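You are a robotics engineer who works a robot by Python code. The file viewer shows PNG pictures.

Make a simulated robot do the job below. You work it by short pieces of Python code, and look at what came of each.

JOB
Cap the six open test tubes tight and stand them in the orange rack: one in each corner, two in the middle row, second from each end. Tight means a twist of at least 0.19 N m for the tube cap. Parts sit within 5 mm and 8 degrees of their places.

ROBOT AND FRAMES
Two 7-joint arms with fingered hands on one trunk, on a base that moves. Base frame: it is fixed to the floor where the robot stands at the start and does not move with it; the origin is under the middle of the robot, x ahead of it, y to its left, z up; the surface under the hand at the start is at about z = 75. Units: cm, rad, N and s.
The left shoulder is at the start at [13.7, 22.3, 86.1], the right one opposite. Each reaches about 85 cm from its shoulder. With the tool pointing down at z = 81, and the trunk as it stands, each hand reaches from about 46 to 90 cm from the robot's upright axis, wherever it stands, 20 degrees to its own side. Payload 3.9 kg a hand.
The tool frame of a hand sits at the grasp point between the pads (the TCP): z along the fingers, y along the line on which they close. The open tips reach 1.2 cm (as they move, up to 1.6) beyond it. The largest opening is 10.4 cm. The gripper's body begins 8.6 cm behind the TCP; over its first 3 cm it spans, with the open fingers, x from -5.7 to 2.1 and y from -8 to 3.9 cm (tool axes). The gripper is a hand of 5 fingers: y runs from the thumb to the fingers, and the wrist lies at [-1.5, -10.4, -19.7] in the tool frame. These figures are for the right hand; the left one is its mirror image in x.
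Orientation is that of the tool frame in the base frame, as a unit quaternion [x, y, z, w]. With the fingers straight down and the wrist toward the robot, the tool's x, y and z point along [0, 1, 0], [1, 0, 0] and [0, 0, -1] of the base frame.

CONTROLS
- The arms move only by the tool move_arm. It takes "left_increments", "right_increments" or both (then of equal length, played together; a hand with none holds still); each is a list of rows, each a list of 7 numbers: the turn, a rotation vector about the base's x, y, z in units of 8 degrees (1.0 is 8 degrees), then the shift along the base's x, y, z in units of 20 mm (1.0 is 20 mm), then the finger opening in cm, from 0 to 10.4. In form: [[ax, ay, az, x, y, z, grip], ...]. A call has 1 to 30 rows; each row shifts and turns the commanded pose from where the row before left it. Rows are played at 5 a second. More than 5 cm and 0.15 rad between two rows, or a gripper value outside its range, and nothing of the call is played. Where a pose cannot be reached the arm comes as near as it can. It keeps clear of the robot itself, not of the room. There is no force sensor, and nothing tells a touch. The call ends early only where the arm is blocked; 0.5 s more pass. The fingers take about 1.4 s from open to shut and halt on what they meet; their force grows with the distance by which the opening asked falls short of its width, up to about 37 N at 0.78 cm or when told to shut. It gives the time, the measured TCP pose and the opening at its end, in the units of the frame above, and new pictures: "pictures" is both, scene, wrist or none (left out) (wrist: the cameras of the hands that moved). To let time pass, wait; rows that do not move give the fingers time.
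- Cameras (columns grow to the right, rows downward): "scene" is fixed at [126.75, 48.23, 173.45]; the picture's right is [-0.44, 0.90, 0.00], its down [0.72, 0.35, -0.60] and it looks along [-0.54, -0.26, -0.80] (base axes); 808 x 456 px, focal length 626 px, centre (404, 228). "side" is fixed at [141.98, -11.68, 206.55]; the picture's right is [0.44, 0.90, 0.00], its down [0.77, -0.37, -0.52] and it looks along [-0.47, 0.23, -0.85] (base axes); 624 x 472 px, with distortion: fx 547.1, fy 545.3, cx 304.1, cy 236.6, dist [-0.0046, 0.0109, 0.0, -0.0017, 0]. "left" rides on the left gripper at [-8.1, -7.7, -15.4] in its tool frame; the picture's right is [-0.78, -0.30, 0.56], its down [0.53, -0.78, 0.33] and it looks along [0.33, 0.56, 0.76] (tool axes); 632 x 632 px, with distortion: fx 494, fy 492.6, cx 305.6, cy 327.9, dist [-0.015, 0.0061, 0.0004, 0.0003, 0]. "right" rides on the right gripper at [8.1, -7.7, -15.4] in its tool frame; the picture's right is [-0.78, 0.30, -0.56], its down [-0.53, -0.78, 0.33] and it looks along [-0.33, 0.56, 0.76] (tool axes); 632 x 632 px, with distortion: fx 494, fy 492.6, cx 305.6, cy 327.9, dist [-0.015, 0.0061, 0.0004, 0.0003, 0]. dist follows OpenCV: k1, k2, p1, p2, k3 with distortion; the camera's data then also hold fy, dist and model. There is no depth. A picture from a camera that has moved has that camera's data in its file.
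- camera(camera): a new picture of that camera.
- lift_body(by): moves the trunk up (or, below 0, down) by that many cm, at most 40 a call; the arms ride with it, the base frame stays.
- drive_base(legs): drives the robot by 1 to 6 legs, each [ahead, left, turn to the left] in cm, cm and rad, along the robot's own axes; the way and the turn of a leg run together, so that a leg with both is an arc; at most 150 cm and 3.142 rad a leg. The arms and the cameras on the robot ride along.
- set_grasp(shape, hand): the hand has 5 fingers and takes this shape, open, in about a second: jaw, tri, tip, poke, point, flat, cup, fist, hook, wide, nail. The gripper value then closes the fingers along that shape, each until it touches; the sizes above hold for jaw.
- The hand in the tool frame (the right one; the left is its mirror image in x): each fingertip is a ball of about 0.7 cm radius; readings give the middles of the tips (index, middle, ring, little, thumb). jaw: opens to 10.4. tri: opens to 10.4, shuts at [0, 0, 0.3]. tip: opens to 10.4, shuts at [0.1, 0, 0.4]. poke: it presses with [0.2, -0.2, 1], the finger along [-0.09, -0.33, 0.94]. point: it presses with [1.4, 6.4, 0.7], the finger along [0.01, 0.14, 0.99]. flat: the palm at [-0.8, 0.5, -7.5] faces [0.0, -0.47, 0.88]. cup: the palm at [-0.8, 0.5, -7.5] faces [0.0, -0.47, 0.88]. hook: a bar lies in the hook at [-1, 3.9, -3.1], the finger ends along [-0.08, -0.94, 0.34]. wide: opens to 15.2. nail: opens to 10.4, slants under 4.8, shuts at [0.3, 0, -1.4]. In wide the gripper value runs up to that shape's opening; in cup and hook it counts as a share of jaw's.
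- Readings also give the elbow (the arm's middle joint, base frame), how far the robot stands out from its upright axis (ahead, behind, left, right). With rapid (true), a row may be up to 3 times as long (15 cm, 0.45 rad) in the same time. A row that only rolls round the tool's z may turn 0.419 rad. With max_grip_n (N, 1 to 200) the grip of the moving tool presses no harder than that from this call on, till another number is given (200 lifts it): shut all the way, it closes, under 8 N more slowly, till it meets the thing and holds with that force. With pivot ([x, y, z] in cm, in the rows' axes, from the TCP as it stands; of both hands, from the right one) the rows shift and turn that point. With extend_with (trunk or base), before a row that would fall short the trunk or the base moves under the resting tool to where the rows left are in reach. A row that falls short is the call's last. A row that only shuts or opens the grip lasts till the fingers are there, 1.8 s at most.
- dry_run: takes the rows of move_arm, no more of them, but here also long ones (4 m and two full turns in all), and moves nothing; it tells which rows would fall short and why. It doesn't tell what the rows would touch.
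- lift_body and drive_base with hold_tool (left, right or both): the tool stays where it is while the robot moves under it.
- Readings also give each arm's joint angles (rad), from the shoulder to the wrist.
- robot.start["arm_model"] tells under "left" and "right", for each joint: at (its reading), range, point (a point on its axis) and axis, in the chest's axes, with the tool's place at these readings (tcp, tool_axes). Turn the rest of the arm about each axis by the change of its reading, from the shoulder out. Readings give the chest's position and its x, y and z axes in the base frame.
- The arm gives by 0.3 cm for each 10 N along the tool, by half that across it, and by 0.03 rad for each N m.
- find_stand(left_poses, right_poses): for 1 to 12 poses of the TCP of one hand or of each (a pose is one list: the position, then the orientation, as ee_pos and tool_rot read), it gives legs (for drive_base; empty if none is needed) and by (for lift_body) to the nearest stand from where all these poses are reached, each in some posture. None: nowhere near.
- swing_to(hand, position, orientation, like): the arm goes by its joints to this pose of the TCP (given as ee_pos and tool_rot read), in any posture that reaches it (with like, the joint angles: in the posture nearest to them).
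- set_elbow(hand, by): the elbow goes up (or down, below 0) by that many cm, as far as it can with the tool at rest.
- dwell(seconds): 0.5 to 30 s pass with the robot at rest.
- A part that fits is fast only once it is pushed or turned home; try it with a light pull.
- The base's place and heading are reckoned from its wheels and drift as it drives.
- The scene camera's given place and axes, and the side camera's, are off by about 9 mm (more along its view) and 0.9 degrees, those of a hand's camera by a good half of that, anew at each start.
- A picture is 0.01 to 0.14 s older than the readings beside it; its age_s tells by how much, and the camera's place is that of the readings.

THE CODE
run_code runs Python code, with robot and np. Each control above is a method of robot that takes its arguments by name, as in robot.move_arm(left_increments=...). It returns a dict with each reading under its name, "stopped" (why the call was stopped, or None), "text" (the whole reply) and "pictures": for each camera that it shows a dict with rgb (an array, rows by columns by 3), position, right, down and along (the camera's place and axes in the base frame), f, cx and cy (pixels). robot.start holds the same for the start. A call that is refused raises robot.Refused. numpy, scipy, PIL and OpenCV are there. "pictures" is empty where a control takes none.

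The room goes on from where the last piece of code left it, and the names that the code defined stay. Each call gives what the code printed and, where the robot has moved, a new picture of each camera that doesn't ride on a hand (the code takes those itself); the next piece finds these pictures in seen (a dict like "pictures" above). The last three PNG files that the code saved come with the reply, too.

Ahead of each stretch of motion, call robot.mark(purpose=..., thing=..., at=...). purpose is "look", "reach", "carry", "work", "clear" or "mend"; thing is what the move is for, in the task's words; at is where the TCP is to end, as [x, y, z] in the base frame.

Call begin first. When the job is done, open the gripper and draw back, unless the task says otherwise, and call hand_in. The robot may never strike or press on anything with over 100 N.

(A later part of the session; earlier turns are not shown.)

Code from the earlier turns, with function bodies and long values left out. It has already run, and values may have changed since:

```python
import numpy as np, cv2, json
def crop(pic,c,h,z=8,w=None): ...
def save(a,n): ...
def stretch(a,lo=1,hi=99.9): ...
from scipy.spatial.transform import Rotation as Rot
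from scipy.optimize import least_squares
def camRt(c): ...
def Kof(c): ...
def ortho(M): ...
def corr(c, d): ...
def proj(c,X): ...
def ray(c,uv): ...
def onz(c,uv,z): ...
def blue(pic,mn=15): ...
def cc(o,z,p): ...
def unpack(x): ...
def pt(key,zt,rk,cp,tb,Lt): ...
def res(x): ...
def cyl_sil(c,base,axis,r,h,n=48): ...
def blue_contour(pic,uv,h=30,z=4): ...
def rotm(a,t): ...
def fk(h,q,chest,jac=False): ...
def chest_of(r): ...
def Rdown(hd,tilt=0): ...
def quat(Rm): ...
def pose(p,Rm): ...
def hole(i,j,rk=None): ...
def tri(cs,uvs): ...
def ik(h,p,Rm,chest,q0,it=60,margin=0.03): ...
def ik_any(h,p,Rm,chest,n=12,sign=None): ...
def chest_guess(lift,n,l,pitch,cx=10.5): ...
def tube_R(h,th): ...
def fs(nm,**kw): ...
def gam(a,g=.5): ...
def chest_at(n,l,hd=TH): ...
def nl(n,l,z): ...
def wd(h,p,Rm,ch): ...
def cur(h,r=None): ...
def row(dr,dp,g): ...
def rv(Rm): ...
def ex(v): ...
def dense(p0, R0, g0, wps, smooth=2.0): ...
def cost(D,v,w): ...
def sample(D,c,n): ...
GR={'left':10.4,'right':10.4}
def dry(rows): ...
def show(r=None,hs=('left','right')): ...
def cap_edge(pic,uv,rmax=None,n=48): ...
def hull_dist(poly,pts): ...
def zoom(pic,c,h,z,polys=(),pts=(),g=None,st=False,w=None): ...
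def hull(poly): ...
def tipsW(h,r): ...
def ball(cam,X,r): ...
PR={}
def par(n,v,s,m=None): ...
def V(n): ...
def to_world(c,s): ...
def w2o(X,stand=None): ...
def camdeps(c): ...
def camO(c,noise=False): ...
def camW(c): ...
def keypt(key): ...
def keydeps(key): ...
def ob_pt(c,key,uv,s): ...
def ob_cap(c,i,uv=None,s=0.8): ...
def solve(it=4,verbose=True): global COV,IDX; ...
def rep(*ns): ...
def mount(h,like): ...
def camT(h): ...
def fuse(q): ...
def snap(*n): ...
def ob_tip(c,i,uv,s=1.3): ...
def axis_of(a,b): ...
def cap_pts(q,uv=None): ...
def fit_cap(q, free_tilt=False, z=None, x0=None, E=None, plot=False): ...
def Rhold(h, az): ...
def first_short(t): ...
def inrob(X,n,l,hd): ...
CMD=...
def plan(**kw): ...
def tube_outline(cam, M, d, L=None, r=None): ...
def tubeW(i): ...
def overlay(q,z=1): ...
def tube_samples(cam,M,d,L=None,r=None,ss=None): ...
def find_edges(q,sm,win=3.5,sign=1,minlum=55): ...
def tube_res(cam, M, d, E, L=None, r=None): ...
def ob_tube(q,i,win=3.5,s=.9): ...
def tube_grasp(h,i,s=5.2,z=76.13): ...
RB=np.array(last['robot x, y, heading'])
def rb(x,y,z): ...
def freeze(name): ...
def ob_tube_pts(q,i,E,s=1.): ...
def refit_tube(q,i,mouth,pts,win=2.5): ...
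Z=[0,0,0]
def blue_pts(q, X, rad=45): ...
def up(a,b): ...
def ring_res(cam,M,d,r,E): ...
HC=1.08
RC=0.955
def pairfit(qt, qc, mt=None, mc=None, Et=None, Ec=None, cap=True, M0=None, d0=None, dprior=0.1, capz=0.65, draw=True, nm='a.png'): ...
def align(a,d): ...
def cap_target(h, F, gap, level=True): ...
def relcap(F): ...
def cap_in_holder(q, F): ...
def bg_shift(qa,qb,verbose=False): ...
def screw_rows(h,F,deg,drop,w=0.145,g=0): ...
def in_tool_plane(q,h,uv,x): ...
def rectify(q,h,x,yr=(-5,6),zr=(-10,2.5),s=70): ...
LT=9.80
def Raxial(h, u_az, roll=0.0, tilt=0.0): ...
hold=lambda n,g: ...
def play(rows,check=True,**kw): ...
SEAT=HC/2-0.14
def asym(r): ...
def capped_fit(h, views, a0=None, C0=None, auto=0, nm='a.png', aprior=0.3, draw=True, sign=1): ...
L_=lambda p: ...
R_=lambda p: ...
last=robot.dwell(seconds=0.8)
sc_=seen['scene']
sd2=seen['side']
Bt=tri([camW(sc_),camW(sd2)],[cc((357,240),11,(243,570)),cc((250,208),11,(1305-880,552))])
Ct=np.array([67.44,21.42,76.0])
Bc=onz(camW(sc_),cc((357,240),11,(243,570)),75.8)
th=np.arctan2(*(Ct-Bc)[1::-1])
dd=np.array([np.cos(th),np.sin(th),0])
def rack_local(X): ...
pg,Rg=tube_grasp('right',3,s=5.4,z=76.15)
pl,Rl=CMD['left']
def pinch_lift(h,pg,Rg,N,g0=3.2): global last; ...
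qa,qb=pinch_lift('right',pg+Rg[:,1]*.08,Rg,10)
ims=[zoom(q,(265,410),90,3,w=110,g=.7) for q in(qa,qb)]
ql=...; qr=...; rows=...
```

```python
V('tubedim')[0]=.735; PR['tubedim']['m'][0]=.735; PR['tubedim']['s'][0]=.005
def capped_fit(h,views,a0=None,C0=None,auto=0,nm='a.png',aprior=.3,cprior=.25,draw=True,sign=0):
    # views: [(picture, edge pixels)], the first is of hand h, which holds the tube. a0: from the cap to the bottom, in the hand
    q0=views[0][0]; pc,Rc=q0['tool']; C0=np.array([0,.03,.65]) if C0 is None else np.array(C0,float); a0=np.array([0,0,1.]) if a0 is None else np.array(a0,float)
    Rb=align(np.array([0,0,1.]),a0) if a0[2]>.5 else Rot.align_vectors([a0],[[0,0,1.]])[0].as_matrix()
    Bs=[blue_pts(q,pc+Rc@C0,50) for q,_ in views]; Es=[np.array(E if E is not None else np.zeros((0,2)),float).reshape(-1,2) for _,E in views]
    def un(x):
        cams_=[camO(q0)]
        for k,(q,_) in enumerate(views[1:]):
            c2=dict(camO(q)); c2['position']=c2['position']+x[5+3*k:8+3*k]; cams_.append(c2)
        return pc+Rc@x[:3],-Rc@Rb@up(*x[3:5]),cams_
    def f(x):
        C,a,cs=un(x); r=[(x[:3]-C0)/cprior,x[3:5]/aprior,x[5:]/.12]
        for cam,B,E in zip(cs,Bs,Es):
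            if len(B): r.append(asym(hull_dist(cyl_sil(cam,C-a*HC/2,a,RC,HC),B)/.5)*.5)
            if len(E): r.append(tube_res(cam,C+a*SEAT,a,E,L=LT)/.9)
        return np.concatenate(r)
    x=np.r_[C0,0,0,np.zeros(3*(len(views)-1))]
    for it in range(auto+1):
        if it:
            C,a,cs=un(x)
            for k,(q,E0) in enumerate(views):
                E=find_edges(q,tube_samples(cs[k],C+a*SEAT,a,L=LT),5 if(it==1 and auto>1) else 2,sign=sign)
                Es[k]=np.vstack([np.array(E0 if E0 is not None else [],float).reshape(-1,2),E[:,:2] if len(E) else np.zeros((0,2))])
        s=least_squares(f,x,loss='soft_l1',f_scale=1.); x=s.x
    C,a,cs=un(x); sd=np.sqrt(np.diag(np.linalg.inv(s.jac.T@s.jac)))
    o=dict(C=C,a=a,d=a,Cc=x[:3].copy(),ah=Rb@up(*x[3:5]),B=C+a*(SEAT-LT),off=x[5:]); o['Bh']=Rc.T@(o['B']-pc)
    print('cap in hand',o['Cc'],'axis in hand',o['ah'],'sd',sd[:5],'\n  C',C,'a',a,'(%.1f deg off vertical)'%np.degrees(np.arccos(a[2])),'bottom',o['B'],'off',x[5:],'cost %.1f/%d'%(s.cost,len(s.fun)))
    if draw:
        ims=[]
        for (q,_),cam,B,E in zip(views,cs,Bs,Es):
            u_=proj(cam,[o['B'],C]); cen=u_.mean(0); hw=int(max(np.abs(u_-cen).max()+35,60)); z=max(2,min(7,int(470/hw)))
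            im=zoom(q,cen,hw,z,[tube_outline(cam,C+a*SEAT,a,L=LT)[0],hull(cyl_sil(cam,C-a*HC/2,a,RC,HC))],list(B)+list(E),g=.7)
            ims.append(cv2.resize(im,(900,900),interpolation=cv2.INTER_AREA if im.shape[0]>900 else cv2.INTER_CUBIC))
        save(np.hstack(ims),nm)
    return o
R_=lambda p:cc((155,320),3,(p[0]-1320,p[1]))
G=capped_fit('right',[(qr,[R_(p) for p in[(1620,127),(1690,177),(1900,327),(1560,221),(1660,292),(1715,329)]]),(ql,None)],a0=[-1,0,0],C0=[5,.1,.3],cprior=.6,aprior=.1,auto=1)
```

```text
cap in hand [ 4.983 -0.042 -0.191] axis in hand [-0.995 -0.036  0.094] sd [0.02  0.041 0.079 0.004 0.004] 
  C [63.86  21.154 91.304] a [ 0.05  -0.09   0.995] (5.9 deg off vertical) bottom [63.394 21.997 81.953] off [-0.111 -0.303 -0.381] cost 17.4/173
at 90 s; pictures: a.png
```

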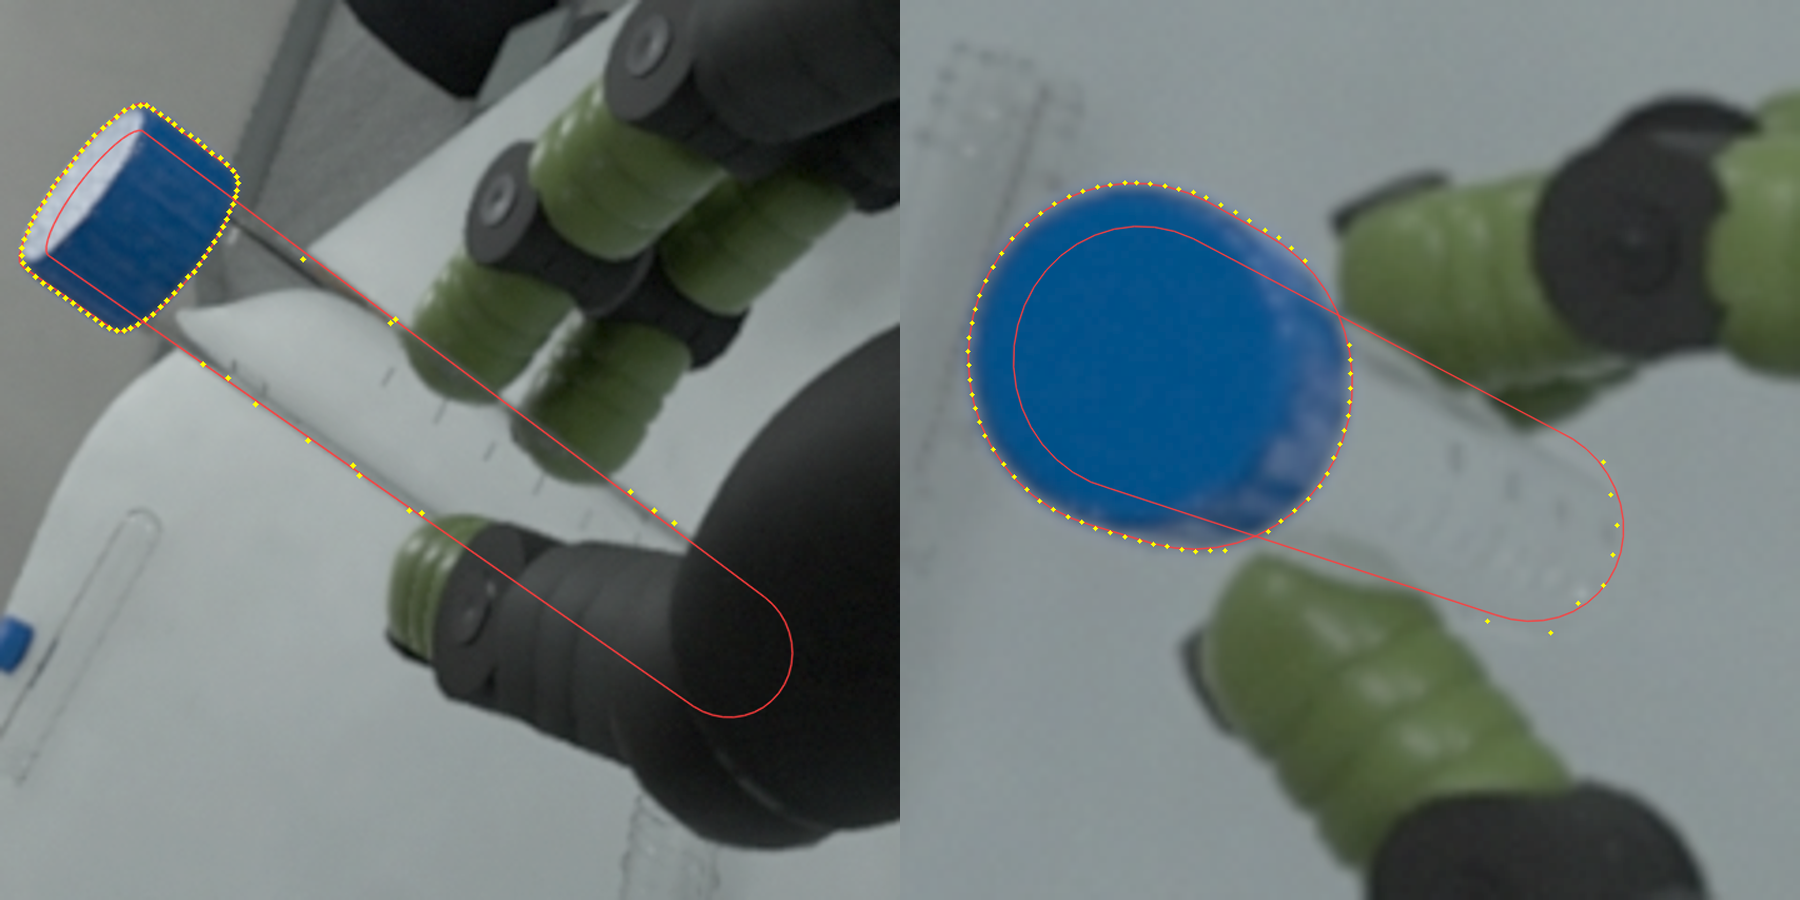

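```python
RC=0.97; HC=1.09
def capped_fit(h,views,a0=None,C0=None,auto=0,nm='a.png',aprior=.3,cprior=.25,draw=True,sign=0):
    q0=views[0][0]; pc,Rc=q0['tool']; C0=np.array([0,.03,.65]) if C0 is None else np.array(C0,float); a0=np.array([0,0,1.]) if a0 is None else np.array(a0,float)
    Rb=Rot.align_vectors([a0],[[0,0,1.]])[0].as_matrix(); nv=len(views)
    Bs=[blue_pts(q,pc+Rc@C0,50) for q,_ in views]; Es=[np.array(E if E is not None else np.zeros((0,2)),float).reshape(-1,2) for _,E in views]
    def un(x):
        cams_=[camO(q0)]
        for k,(q,_) in enumerate(views[1:]):
            c2=dict(camO(q)); c2['position']=c2['position']+x[5+3*k:8+3*k]; cams_.append(c2)
        return pc+Rc@x[:3],-Rc@Rb@up(*x[3:5]),cams_
    def f(x):
        C,a,cs=un(x); r=[(x[:3]-C0)/cprior,x[3:5]/aprior,x[5:-nv]/.11,x[-nv:]/.5]
        for cam,B,E,dl in zip(cs,Bs,Es,x[-nv:]):
            if len(B): r.append(asym((hull_dist(cyl_sil(cam,C-a*HC/2,a,RC,HC),B)-dl)/.5)*.4)
            if len(E): r.append(tube_res(cam,C+a*SEAT,a,E,L=LT)/.9)
        return np.concatenate(r)
    x=np.r_[C0,0,0,np.zeros(3*(nv-1)+nv)]
    for it in range(auto+1):
        if it:
            C,a,cs=un(x)
            for k,(q,E0) in enumerate(views):
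                E=find_edges(q,tube_samples(cs[k],C+a*SEAT,a,L=LT),5 if(it==1 and auto>1) else 2,sign=sign)
                Es[k]=np.vstack([np.array(E0 if E0 is not None else [],float).reshape(-1,2),E[:,:2] if len(E) else np.zeros((0,2))])
        s=least_squares(f,x,loss='soft_l1',f_scale=1.5); x=s.x
    C,a,cs=un(x); sd=np.sqrt(np.diag(np.linalg.inv(s.jac.T@s.jac)))
    o=dict(C=C,a=a,d=a,Cc=x[:3].copy(),ah=Rb@up(*x[3:5]),B=C+a*(SEAT-LT),off=x[5:-nv]); o['Bh']=Rc.T@(o['B']-pc)
    print('cap in hand',o['Cc'],'axis in hand',o['ah'],'sd',sd[:5],'\n  C',C,'a',a,'(%.1f deg off vertical)'%np.degrees(np.arccos(a[2])),'bottom',o['B'],'off',x[5:],'cost %.1f/%d'%(s.cost,len(s.fun)))
    if draw:
        ims=[]
        for (q,_),cam,B,E in zip(views,cs,Bs,Es):
            u_=proj(cam,[o['B'],C]); cen=u_.mean(0); hw=int(max(np.abs(u_-cen).max()+35,60)); z=max(2,min(7,int(470/hw)))
            im=zoom(q,cen,hw,z,[tube_outline(cam,C+a*SEAT,a,L=LT)[0],hull(cyl_sil(cam,C-a*HC/2,a,RC,HC))],list(B)+list(E),g=.7)
            ims.append(cv2.resize(im,(800,800),interpolation=cv2.INTER_AREA if im.shape[0]>800 else cv2.INTER_CUBIC))
        save(np.hstack(ims),nm)
    return o
L_=lambda p:np.array(p,float)
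G=capped_fit('right',[(qr,[R_(p) for p in[(1620,127),(1690,177),(1900,327),(1560,221),(1660,292),(1715,329)]]),(ql,None)],a0=[-1,0,0],C0=[5,.1,.1],cprior=.6,aprior=.1,auto=1,draw=False)
pl,Rl=CMD['left']; R2=align(-Rl[:,2],G['a'])@Rl
Cl=ql['tool'][0]+G['off']            # where the left TCP is in the fit's frame
tp=pl+(G['C']-R2@np.array([0,.08,.42])-Cl); print(tp)
robot.mark(purpose='reach',thing='first cap, to tighten it',at=list(tp))
rows,S=plan(v=1.6,left=[(tp+G['a']*2.2,R2,3.2),(tp,R2,3.2)],smooth=.8); play(rows)
ql,qr=snap('left','right')
G=capped_fit('right',[(qr,None),(ql,None)],a0=G['ah'],C0=G['Cc'],cprior=.1,aprior=.02,auto=1)
print('cap in left hand',ql['tool'][1].T@(G['C']-ql['tool'][0]-G['off']),ql['tool'][1].T@G['a'])
```

```text
cap in hand [4.905 0.129 0.144] axis in hand [-0.996 -0.04   0.085] sd [0.03  0.063 0.124 0.005 0.003] 
  C [63.991 21.506 91.225] a [ 0.053 -0.081  0.995] (5.5 deg off vertical) bottom [63.493 22.265 81.869] off [ 0.075 -0.148 -0.028  0.343  0.235] cost 11.7/173
[63.849 21.38  91.565]
   left err [0.031 0.1   0.075] [ 0.006  0.007 -0.002]
cap in hand [4.911 0.109 0.141] axis in hand [-0.996 -0.045  0.074] sd [0.031 0.042 0.077 0.005 0.003] 
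  C [63.973 21.463 91.24 ] a [ 0.056 -0.07   0.996] (5.1 deg off vertical) bottom [63.442 22.118 81.878] off [ 0.096 -0.205 -0.071  0.159  0.075] cost 13.0/129
cap in left hand [0.041 0.076 0.442] [ 0.01   0.013 -1.   ]
at 91 s; pictures: scene, side, a.png
```

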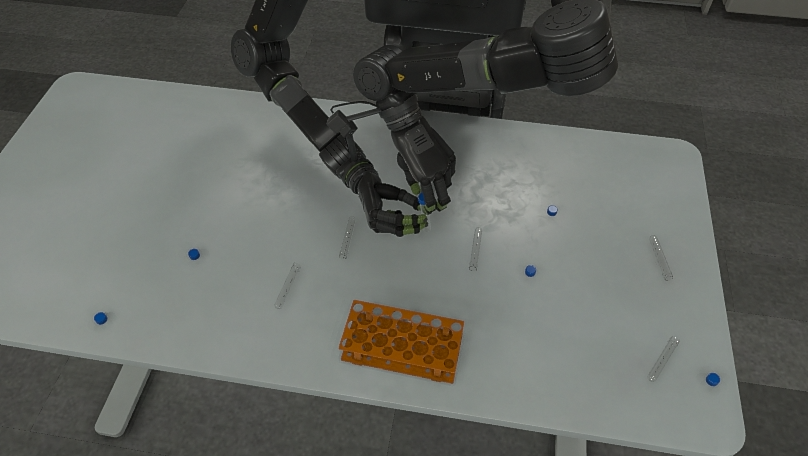

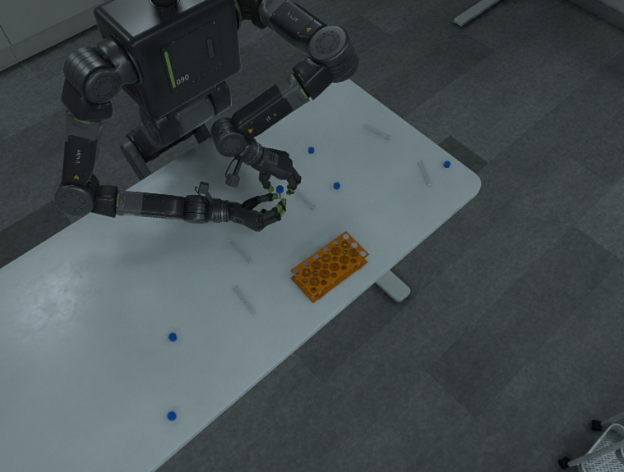

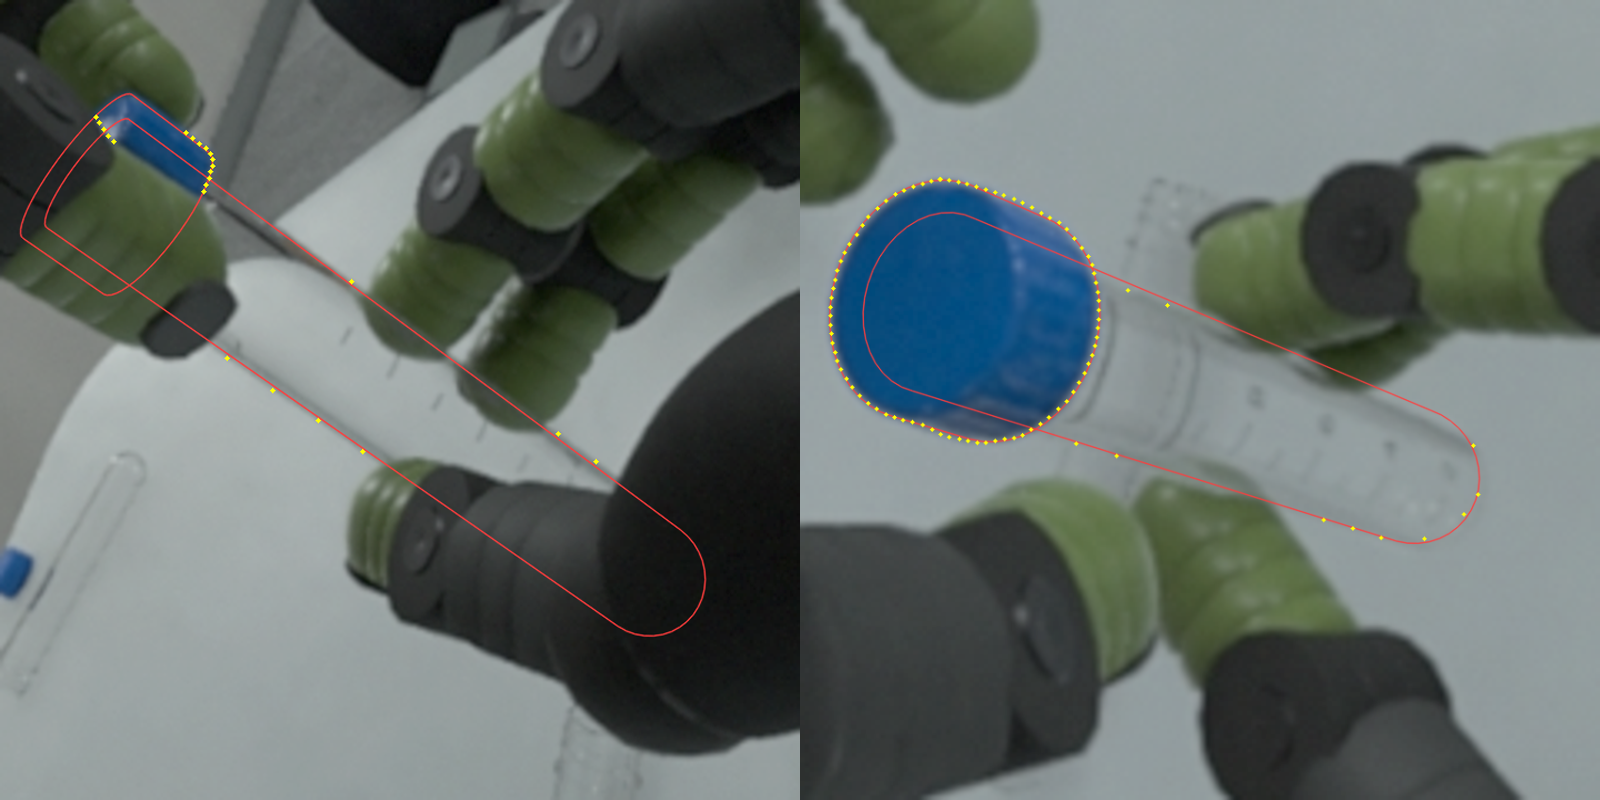

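```python
play({'left':[row(Z,Z,0)]},free=False,max_grip_n=15); last=robot.dwell(seconds=0.8); show(hs=('left',)); ql,qr=snap('left','right')
ims=[zoom(ql,(345,430),80,5,g=.7),zoom(qr,(240,370),80,5,g=.7)]; save(np.hstack(ims),'b.png')
```

```text
left err [ 0.112  0.03  -0.018] [ 0.004  0.005 -0.001]
t 93.6 stopped None chest [27.2, 9.68, 120.7]
left [63.97 21.43 91.56] x [-0.86   0.502  0.094] z [-0.06   0.085 -0.995] hd 59.5 w 1.07 
   q [1.7, 0.002, -1.984, 1.885, 1.299, -1.794, 2.635] elb [57.13, 39.16, 123.7] 
   tips [[-0.89, 1.15, 0.42], [0.94, 1.2, 0.44], [2.49, -0.71, -6.28], [3.54, -0.69, -6.85], [-0.08, -1.38, 0.32]]
at 94 s; pictures: scene, side, b.png
```

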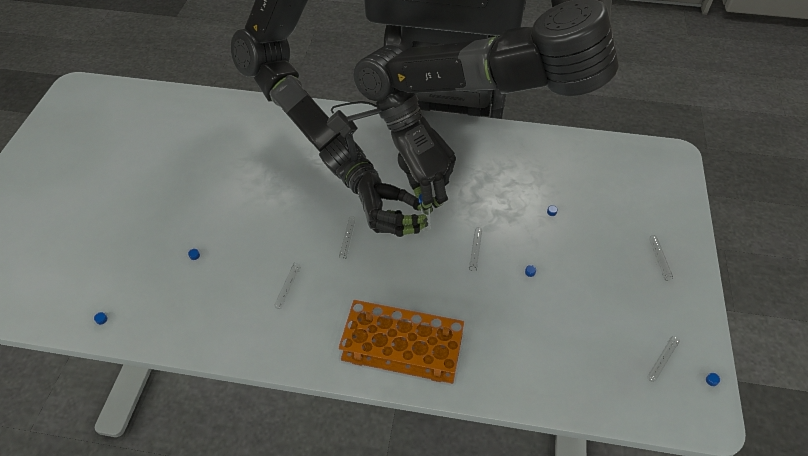

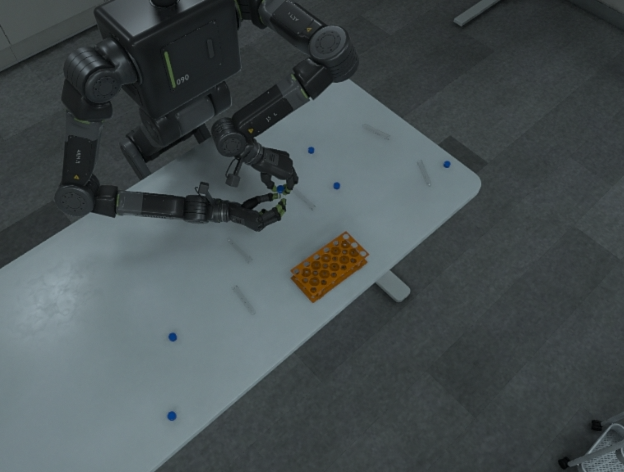

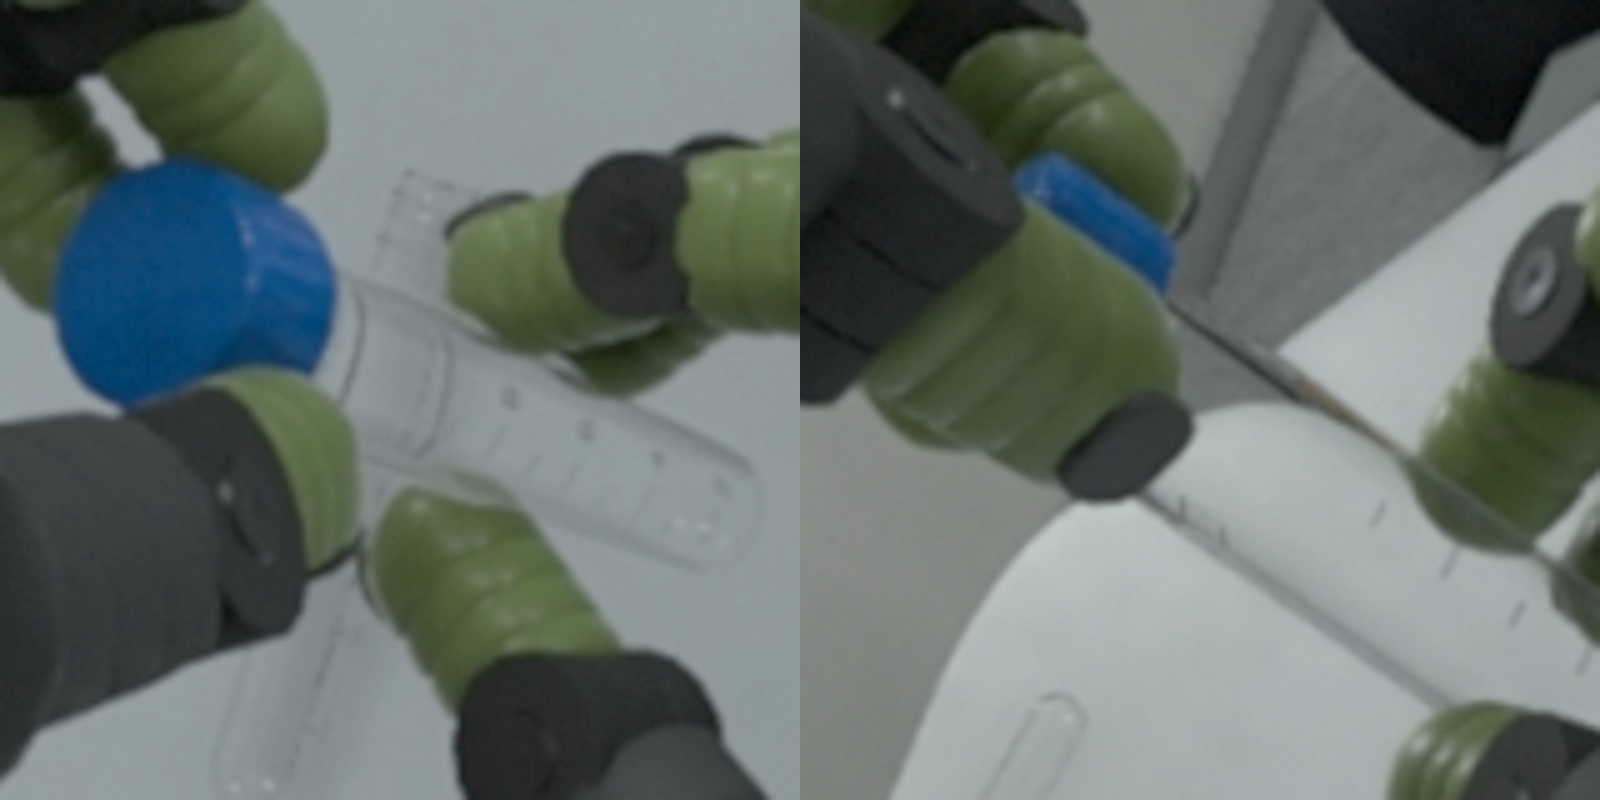

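```python
pr,Rr=CMD['right']
robot.mark(purpose='reach',thing='first tube, to hold it in a hook grip for tightening',at=list(pr+Rr[:,2]*6))
play({'right':[row(Z,Z,4.0)]+[row(Z,-Rr[:,2]*s_-[0,0,.25],4.0) for s_ in(.8,1.4,.8)]})
last=robot.set_grasp(shape='hook',hand='right'); GR['right']=10.4; show()
ql,qr=snap('left','right')
save(np.hstack([gam(ql['rgb'],.7),gam(qr['rgb'],.7)]),'c.png')
save(np.hstack([rectify(ql,'right',0.9,(-6,9),(-11,4),50),rectify(ql,'right',-.9,(-6,9),(-11,4),50)]),'a.png')
```

```text
right err [-0.006 -0.022 -0.007] [ 0.001  0.002 -0.002]
t 97.4 stopped None chest [27.21, 9.66, 120.7]
left [63.98 21.42 91.57] x [-0.86   0.502  0.095] z [-0.059  0.088 -0.994] hd 59.5 w 1.07 
   q [1.7, 0.002, -1.984, 1.885, 1.299, -1.794, 2.635] elb [57.13, 39.16, 123.7] 
   tips [[-0.89, 1.15, 0.42], [0.94, 1.2, 0.44], [2.54, -0.53, -6.58], [3.7, -0.61, -7.08], [-0.08, -1.38, 0.32]]
right [64.15 18.36 85.68] x [ 0.003 -0.003  1.   ] z [-0.117  0.993  0.003] hd 6.7 w 4.0 
   q [0.03, 0.646, -0.881, 1.812, -2.356, -0.274, -1.923] elb [43.11, -27.93, 93.42] 
   tips [[0.82, 3.38, -1.68], [-1.06, 3.82, -0.93], [-2.92, 3.39, -1.42], [-4.75, 2.62, -2.83], [4.86, 4.9, -4.23]]
at 97 s; pictures: scene, side, c.png, a.png
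```

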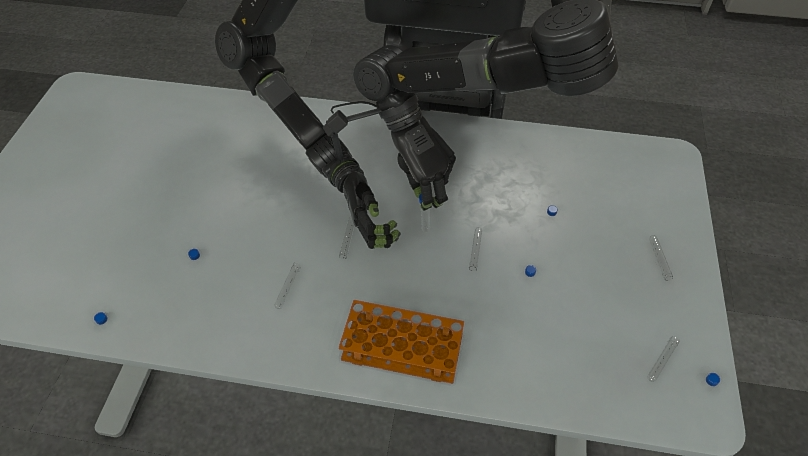

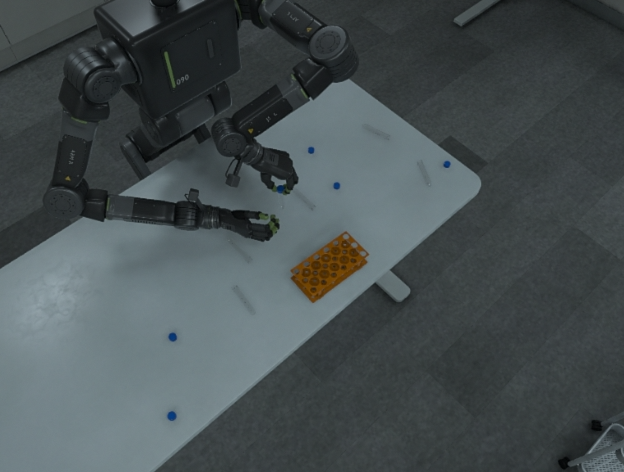

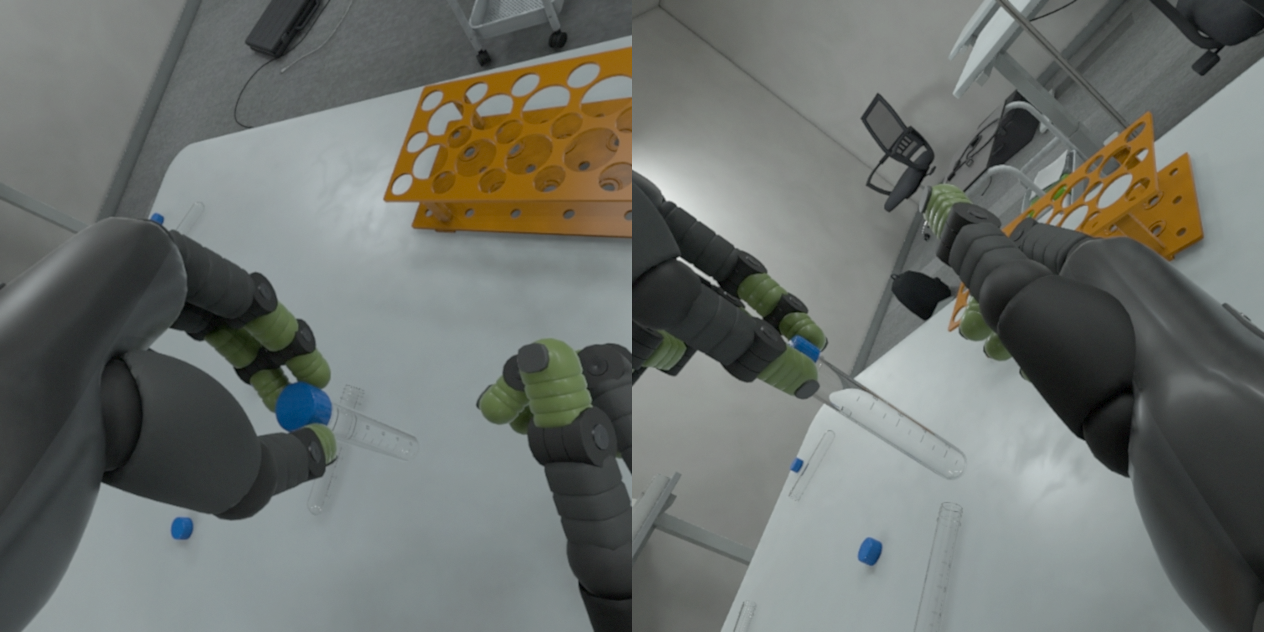

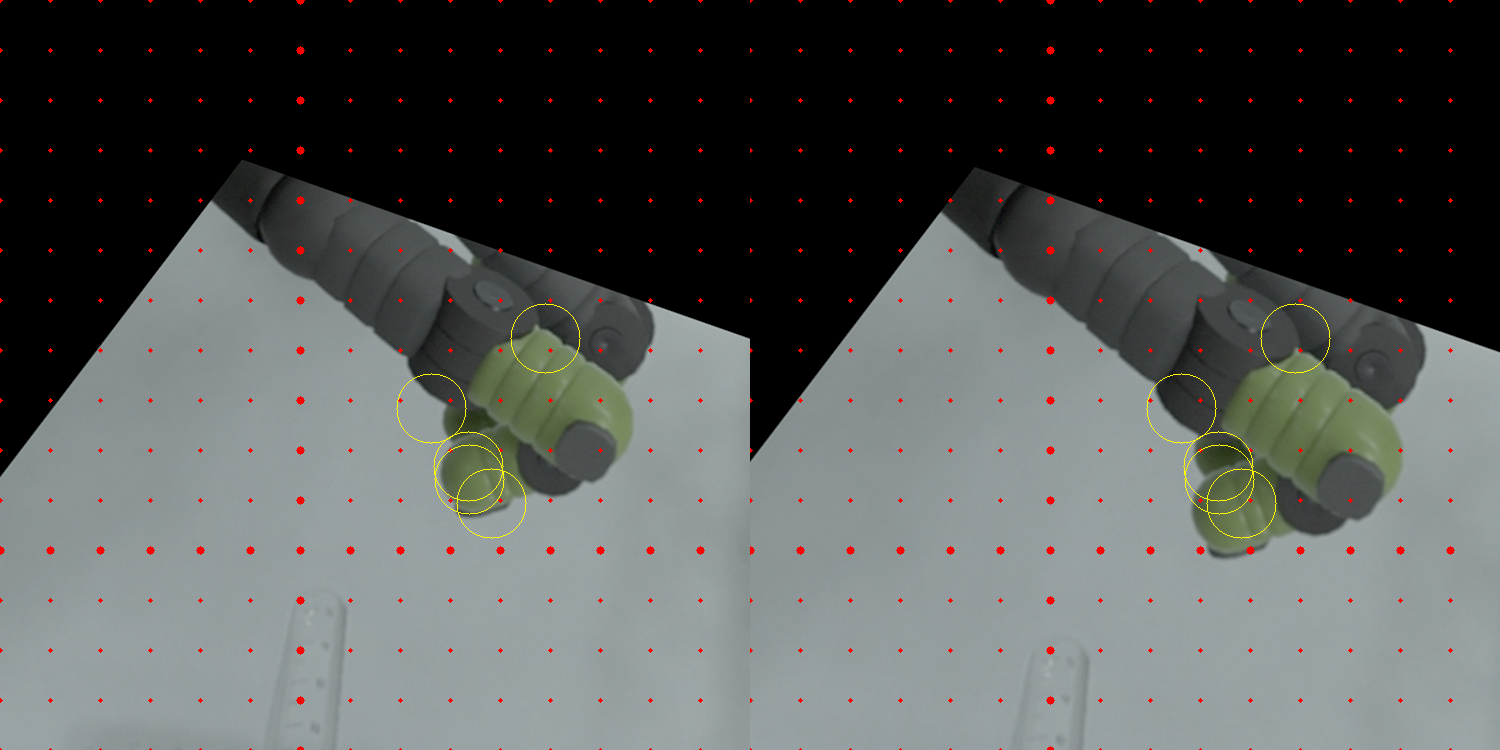

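```python
save(np.hstack([zoom(ql,(545,470),160,3,w=87,g=.5),zoom(qr,(390,330),160,3,w=130,g=.5)]),'a.png')
save(np.hstack([zoom(seen['scene'],(365,205),55,8,g=.5),zoom(seen['side'],(245,218),44,10,g=.5)]),'b.png')
pr_,Rr_=qr['tool']; Xt=tipsW('right',last)
print(proj(camO(ql),Xt),proj(camO(qr),Xt))
```

```text
[[501.806 410.868]
 [505.319 403.245]
 [526.444 424.985]
 [562.855 460.669]
 [554.493 370.184]] [[347.252 325.972]
 [371.531 346.995]
 [408.189 373.811]
 [460.167 402.434]
 [317.23  207.881]]
at 97 s; pictures: a.png, b.png
```

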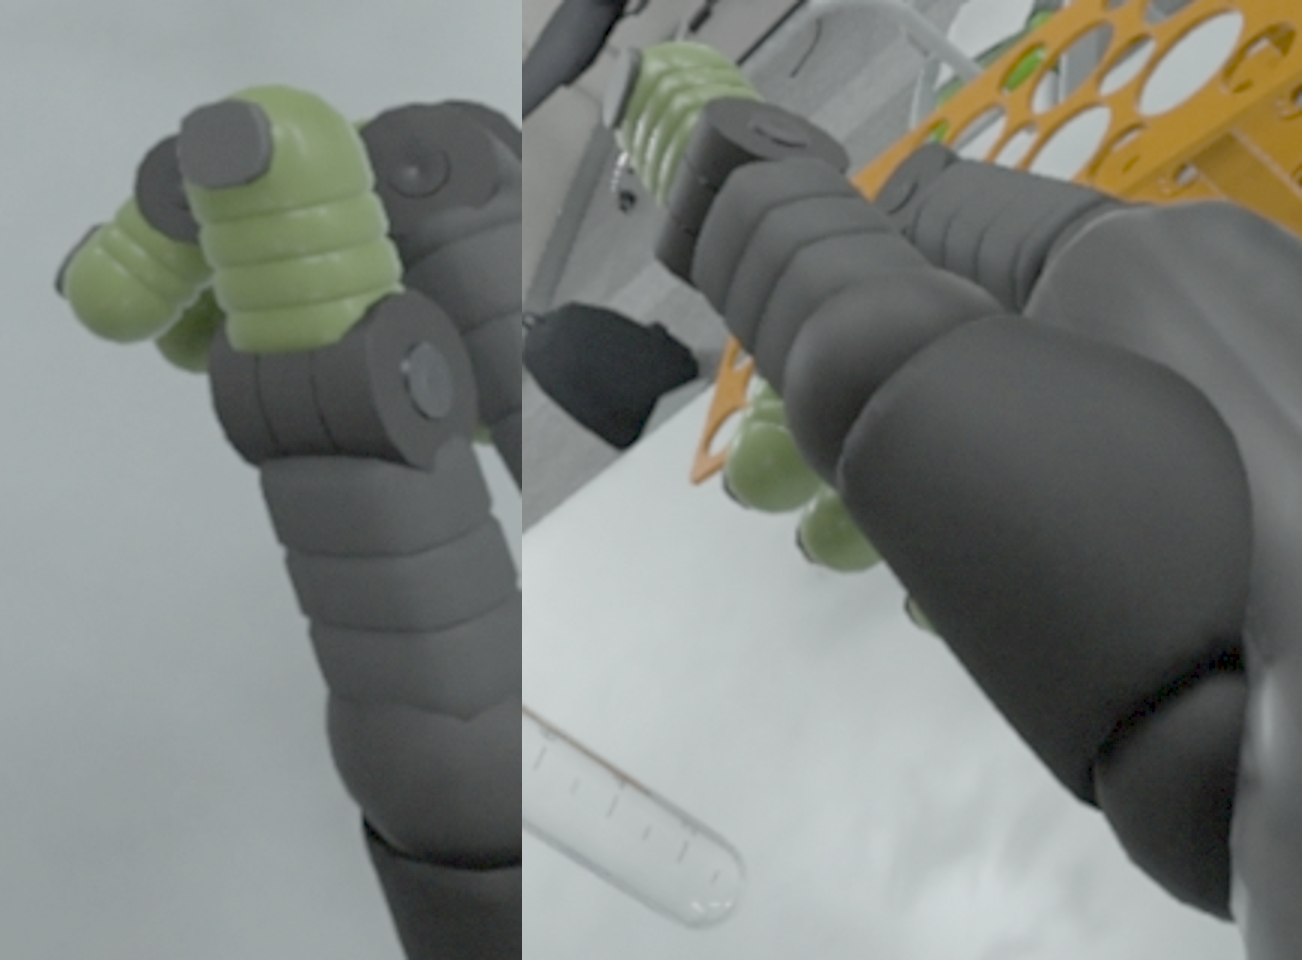

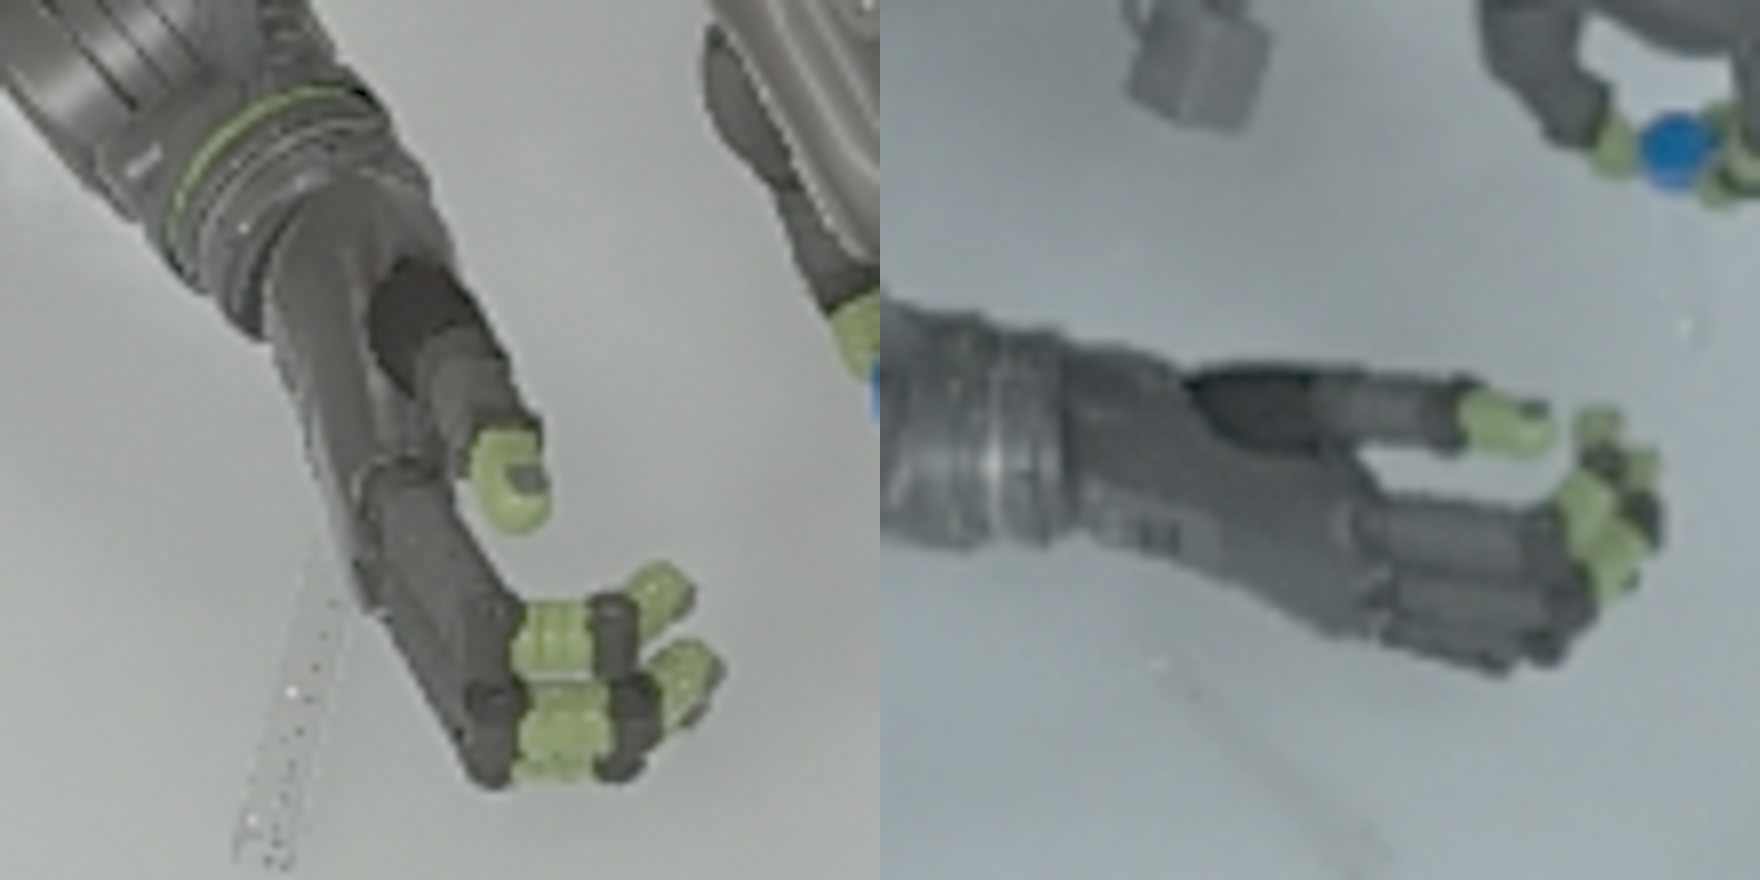

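```python
def inR(X): return Rr_.T@(X-pr_)
for nm_,a_,b_ in [('thumb IP disc',(430,382),(258,128)),('thumb IP mid',(345,390),(225,185)),('thumb MCP',(450,740),(368,365)),('idx PIP disc',(415,165),(380,195)),('nail',(225,140),(100,88))]:
    X,e=tri([camO(ql),camO(qr)],[cc((458,310),3,a_),cc((260,170),3,b_)]); print(nm_,inR(X),e)
G=capped_fit('left',[(ql,None),(qr,None)],C0=[0,.05,.44],cprior=.2,aprior=.05,auto=2)
print(inR(G['C']-G['off']),Rr_.T@G['a'])
```

```text
thumb IP disc [ 4.398  3.625 -5.965] [array([ 0.9, -0.2]), array([-0.5,  0.5])]
thumb IP mid [ 4.259  3.28  -5.336] [array([ 1.7, -0.3]), array([-1. ,  0.9])]
thumb MCP [ 2.977  0.738 -6.979] [array([ 3. , -0.4]), array([-2.1,  1.8])]
idx PIP disc [ 1.8    5.987 -4.405] [array([ 0.2, -0. ]), array([-0.1,  0.1])]
nail [ 5.557  4.961 -3.841] [array([-0.2,  0.1]), array([ 0.1, -0.1])]
cap in hand [0.081 0.19  0.405] axis in hand [-0.03  -0.029  0.999] sd [0.049 0.053 0.096 0.003 0.005] 
  C [64.005 21.703 91.32 ] a [ 0.047 -0.046  0.998] (3.8 deg off vertical) bottom [63.559 22.133 81.941] off [ 0.032  0.149 -0.133 -0.102 -0.177] cost 23.7/114
[5.661 0.198 3.187] [ 0.998  0.039 -0.048]
at 97 s; pictures: a.png
```

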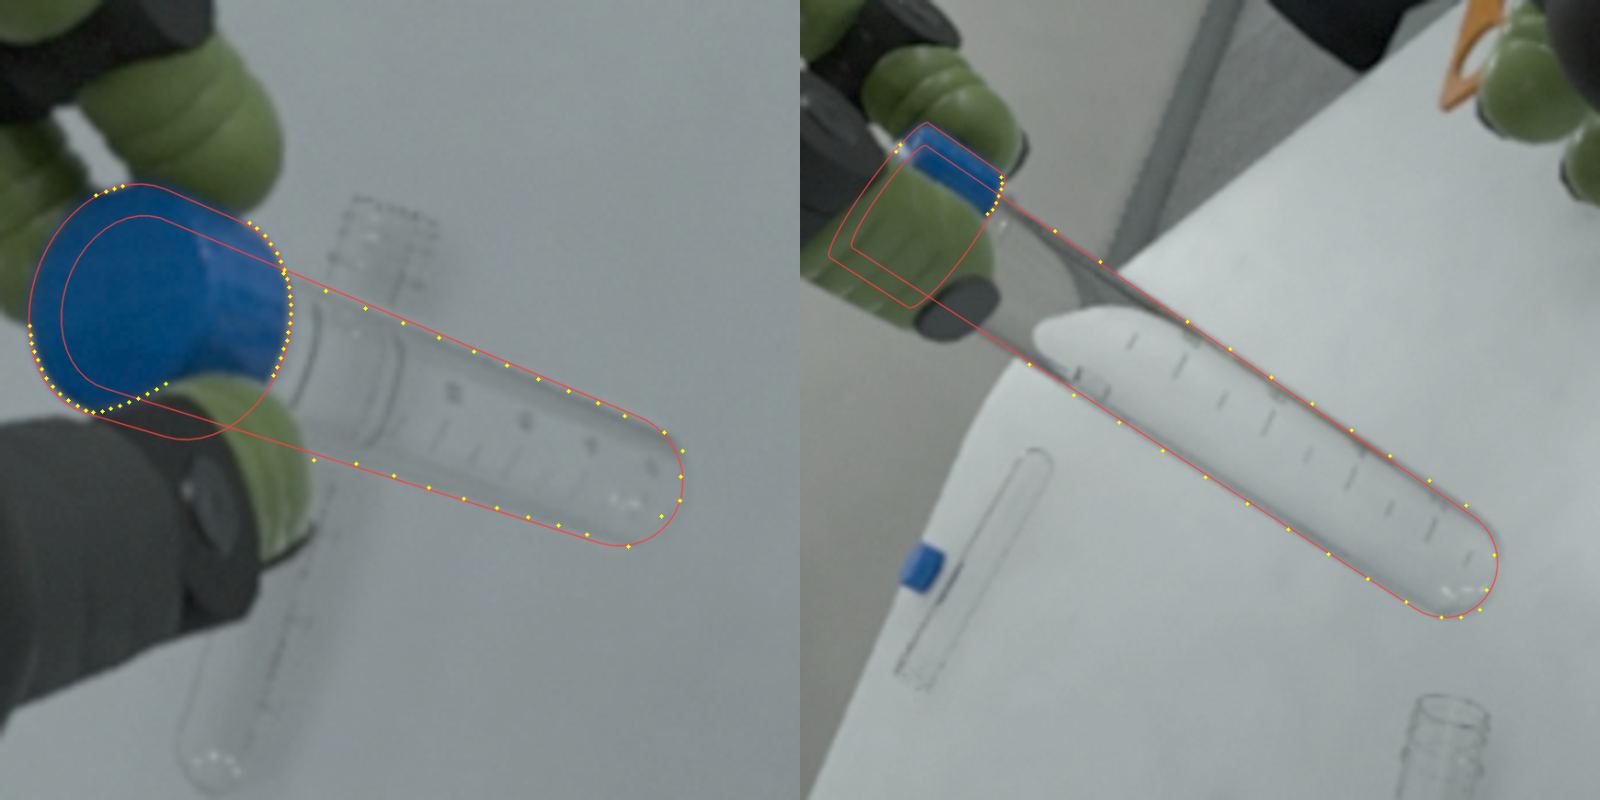

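```python
def hook_pose(h,C,a,Rcur,pt0=(0,.63,-5.62),dr=(1,-.08,.15),xc=6.0):
    m=np.array([1 if h=='right' else -1,1,1.]); dr=np.array(dr,float)*m; dr/=np.linalg.norm(dr); pt0=np.array(pt0)*m
    R2=align(Rcur@dr,a)@Rcur; return C-R2@(pt0+dr*xc),R2
pl,Rl=CMD['left']; pr,Rr=CMD['right']; upz=np.array([0,0,1.]); dR=align(G['a'],upz)
Cn=G['C']+[0,0,1.5]; pl2=pl+(Cn-G['C'])+(Rl-dR@Rl)@G['Cc']
ph,Rh=hook_pose('right',Cn,upz,Rr); ph=ph+(pr-(qr['tool'][0]+G['off'])); print(ph,'wrist',ph+Rh@[-1.5,-10.4,-19.7])
rows,S=plan(v=1.8,right=[(ph,Rh,10.4)],left=[(pl2,dR@Rl,0)]); play(rows)
q11=snap('left')
play({'right':[row(Z,Z,5.5)]},max_grip_n=8); show(hs=('right',))
ql,qr=snap('left','right')
save(np.hstack([gam(ql['rgb'],.6),gam(qr['rgb'],.6)]),'c.png')
save(np.hstack([zoom(q,(390,420),110,4,g=.5) for q in(q11,ql)]),'a.png')
```

```text
[62.777 26.958 87.754] wrist [54.498  6.532 84.183]
   right err [0.003 0.142 0.016] [-0.001 -0.004 -0.001]
   left err [ 0.071  0.072 -0.008] [-0.     0.005  0.001]
   right err [-0.008  0.069  0.021] [-0.001 -0.003 -0.   ]
t 100.5 stopped None chest [27.31, 9.67, 120.83]
right [62.77 27.07 87.78] x [ 0.092 -0.136  0.986] z [-0.109  0.983  0.146] hd 7.0 w 2.27 
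   q [0.052, 0.379, -0.892, 1.724, -2.334, -0.227, -1.965] elb [41.96, -20.17, 89.61] 
   tips [[0.62, 1.34, -3.08], [-0.98, 1.41, -2.58], [-2.69, 0.99, -3.08], [-4.54, 0.55, -4.33], [4.3, 5.14, -4.29]]
at 101 s; pictures: scene, side, c.png, a.png
```

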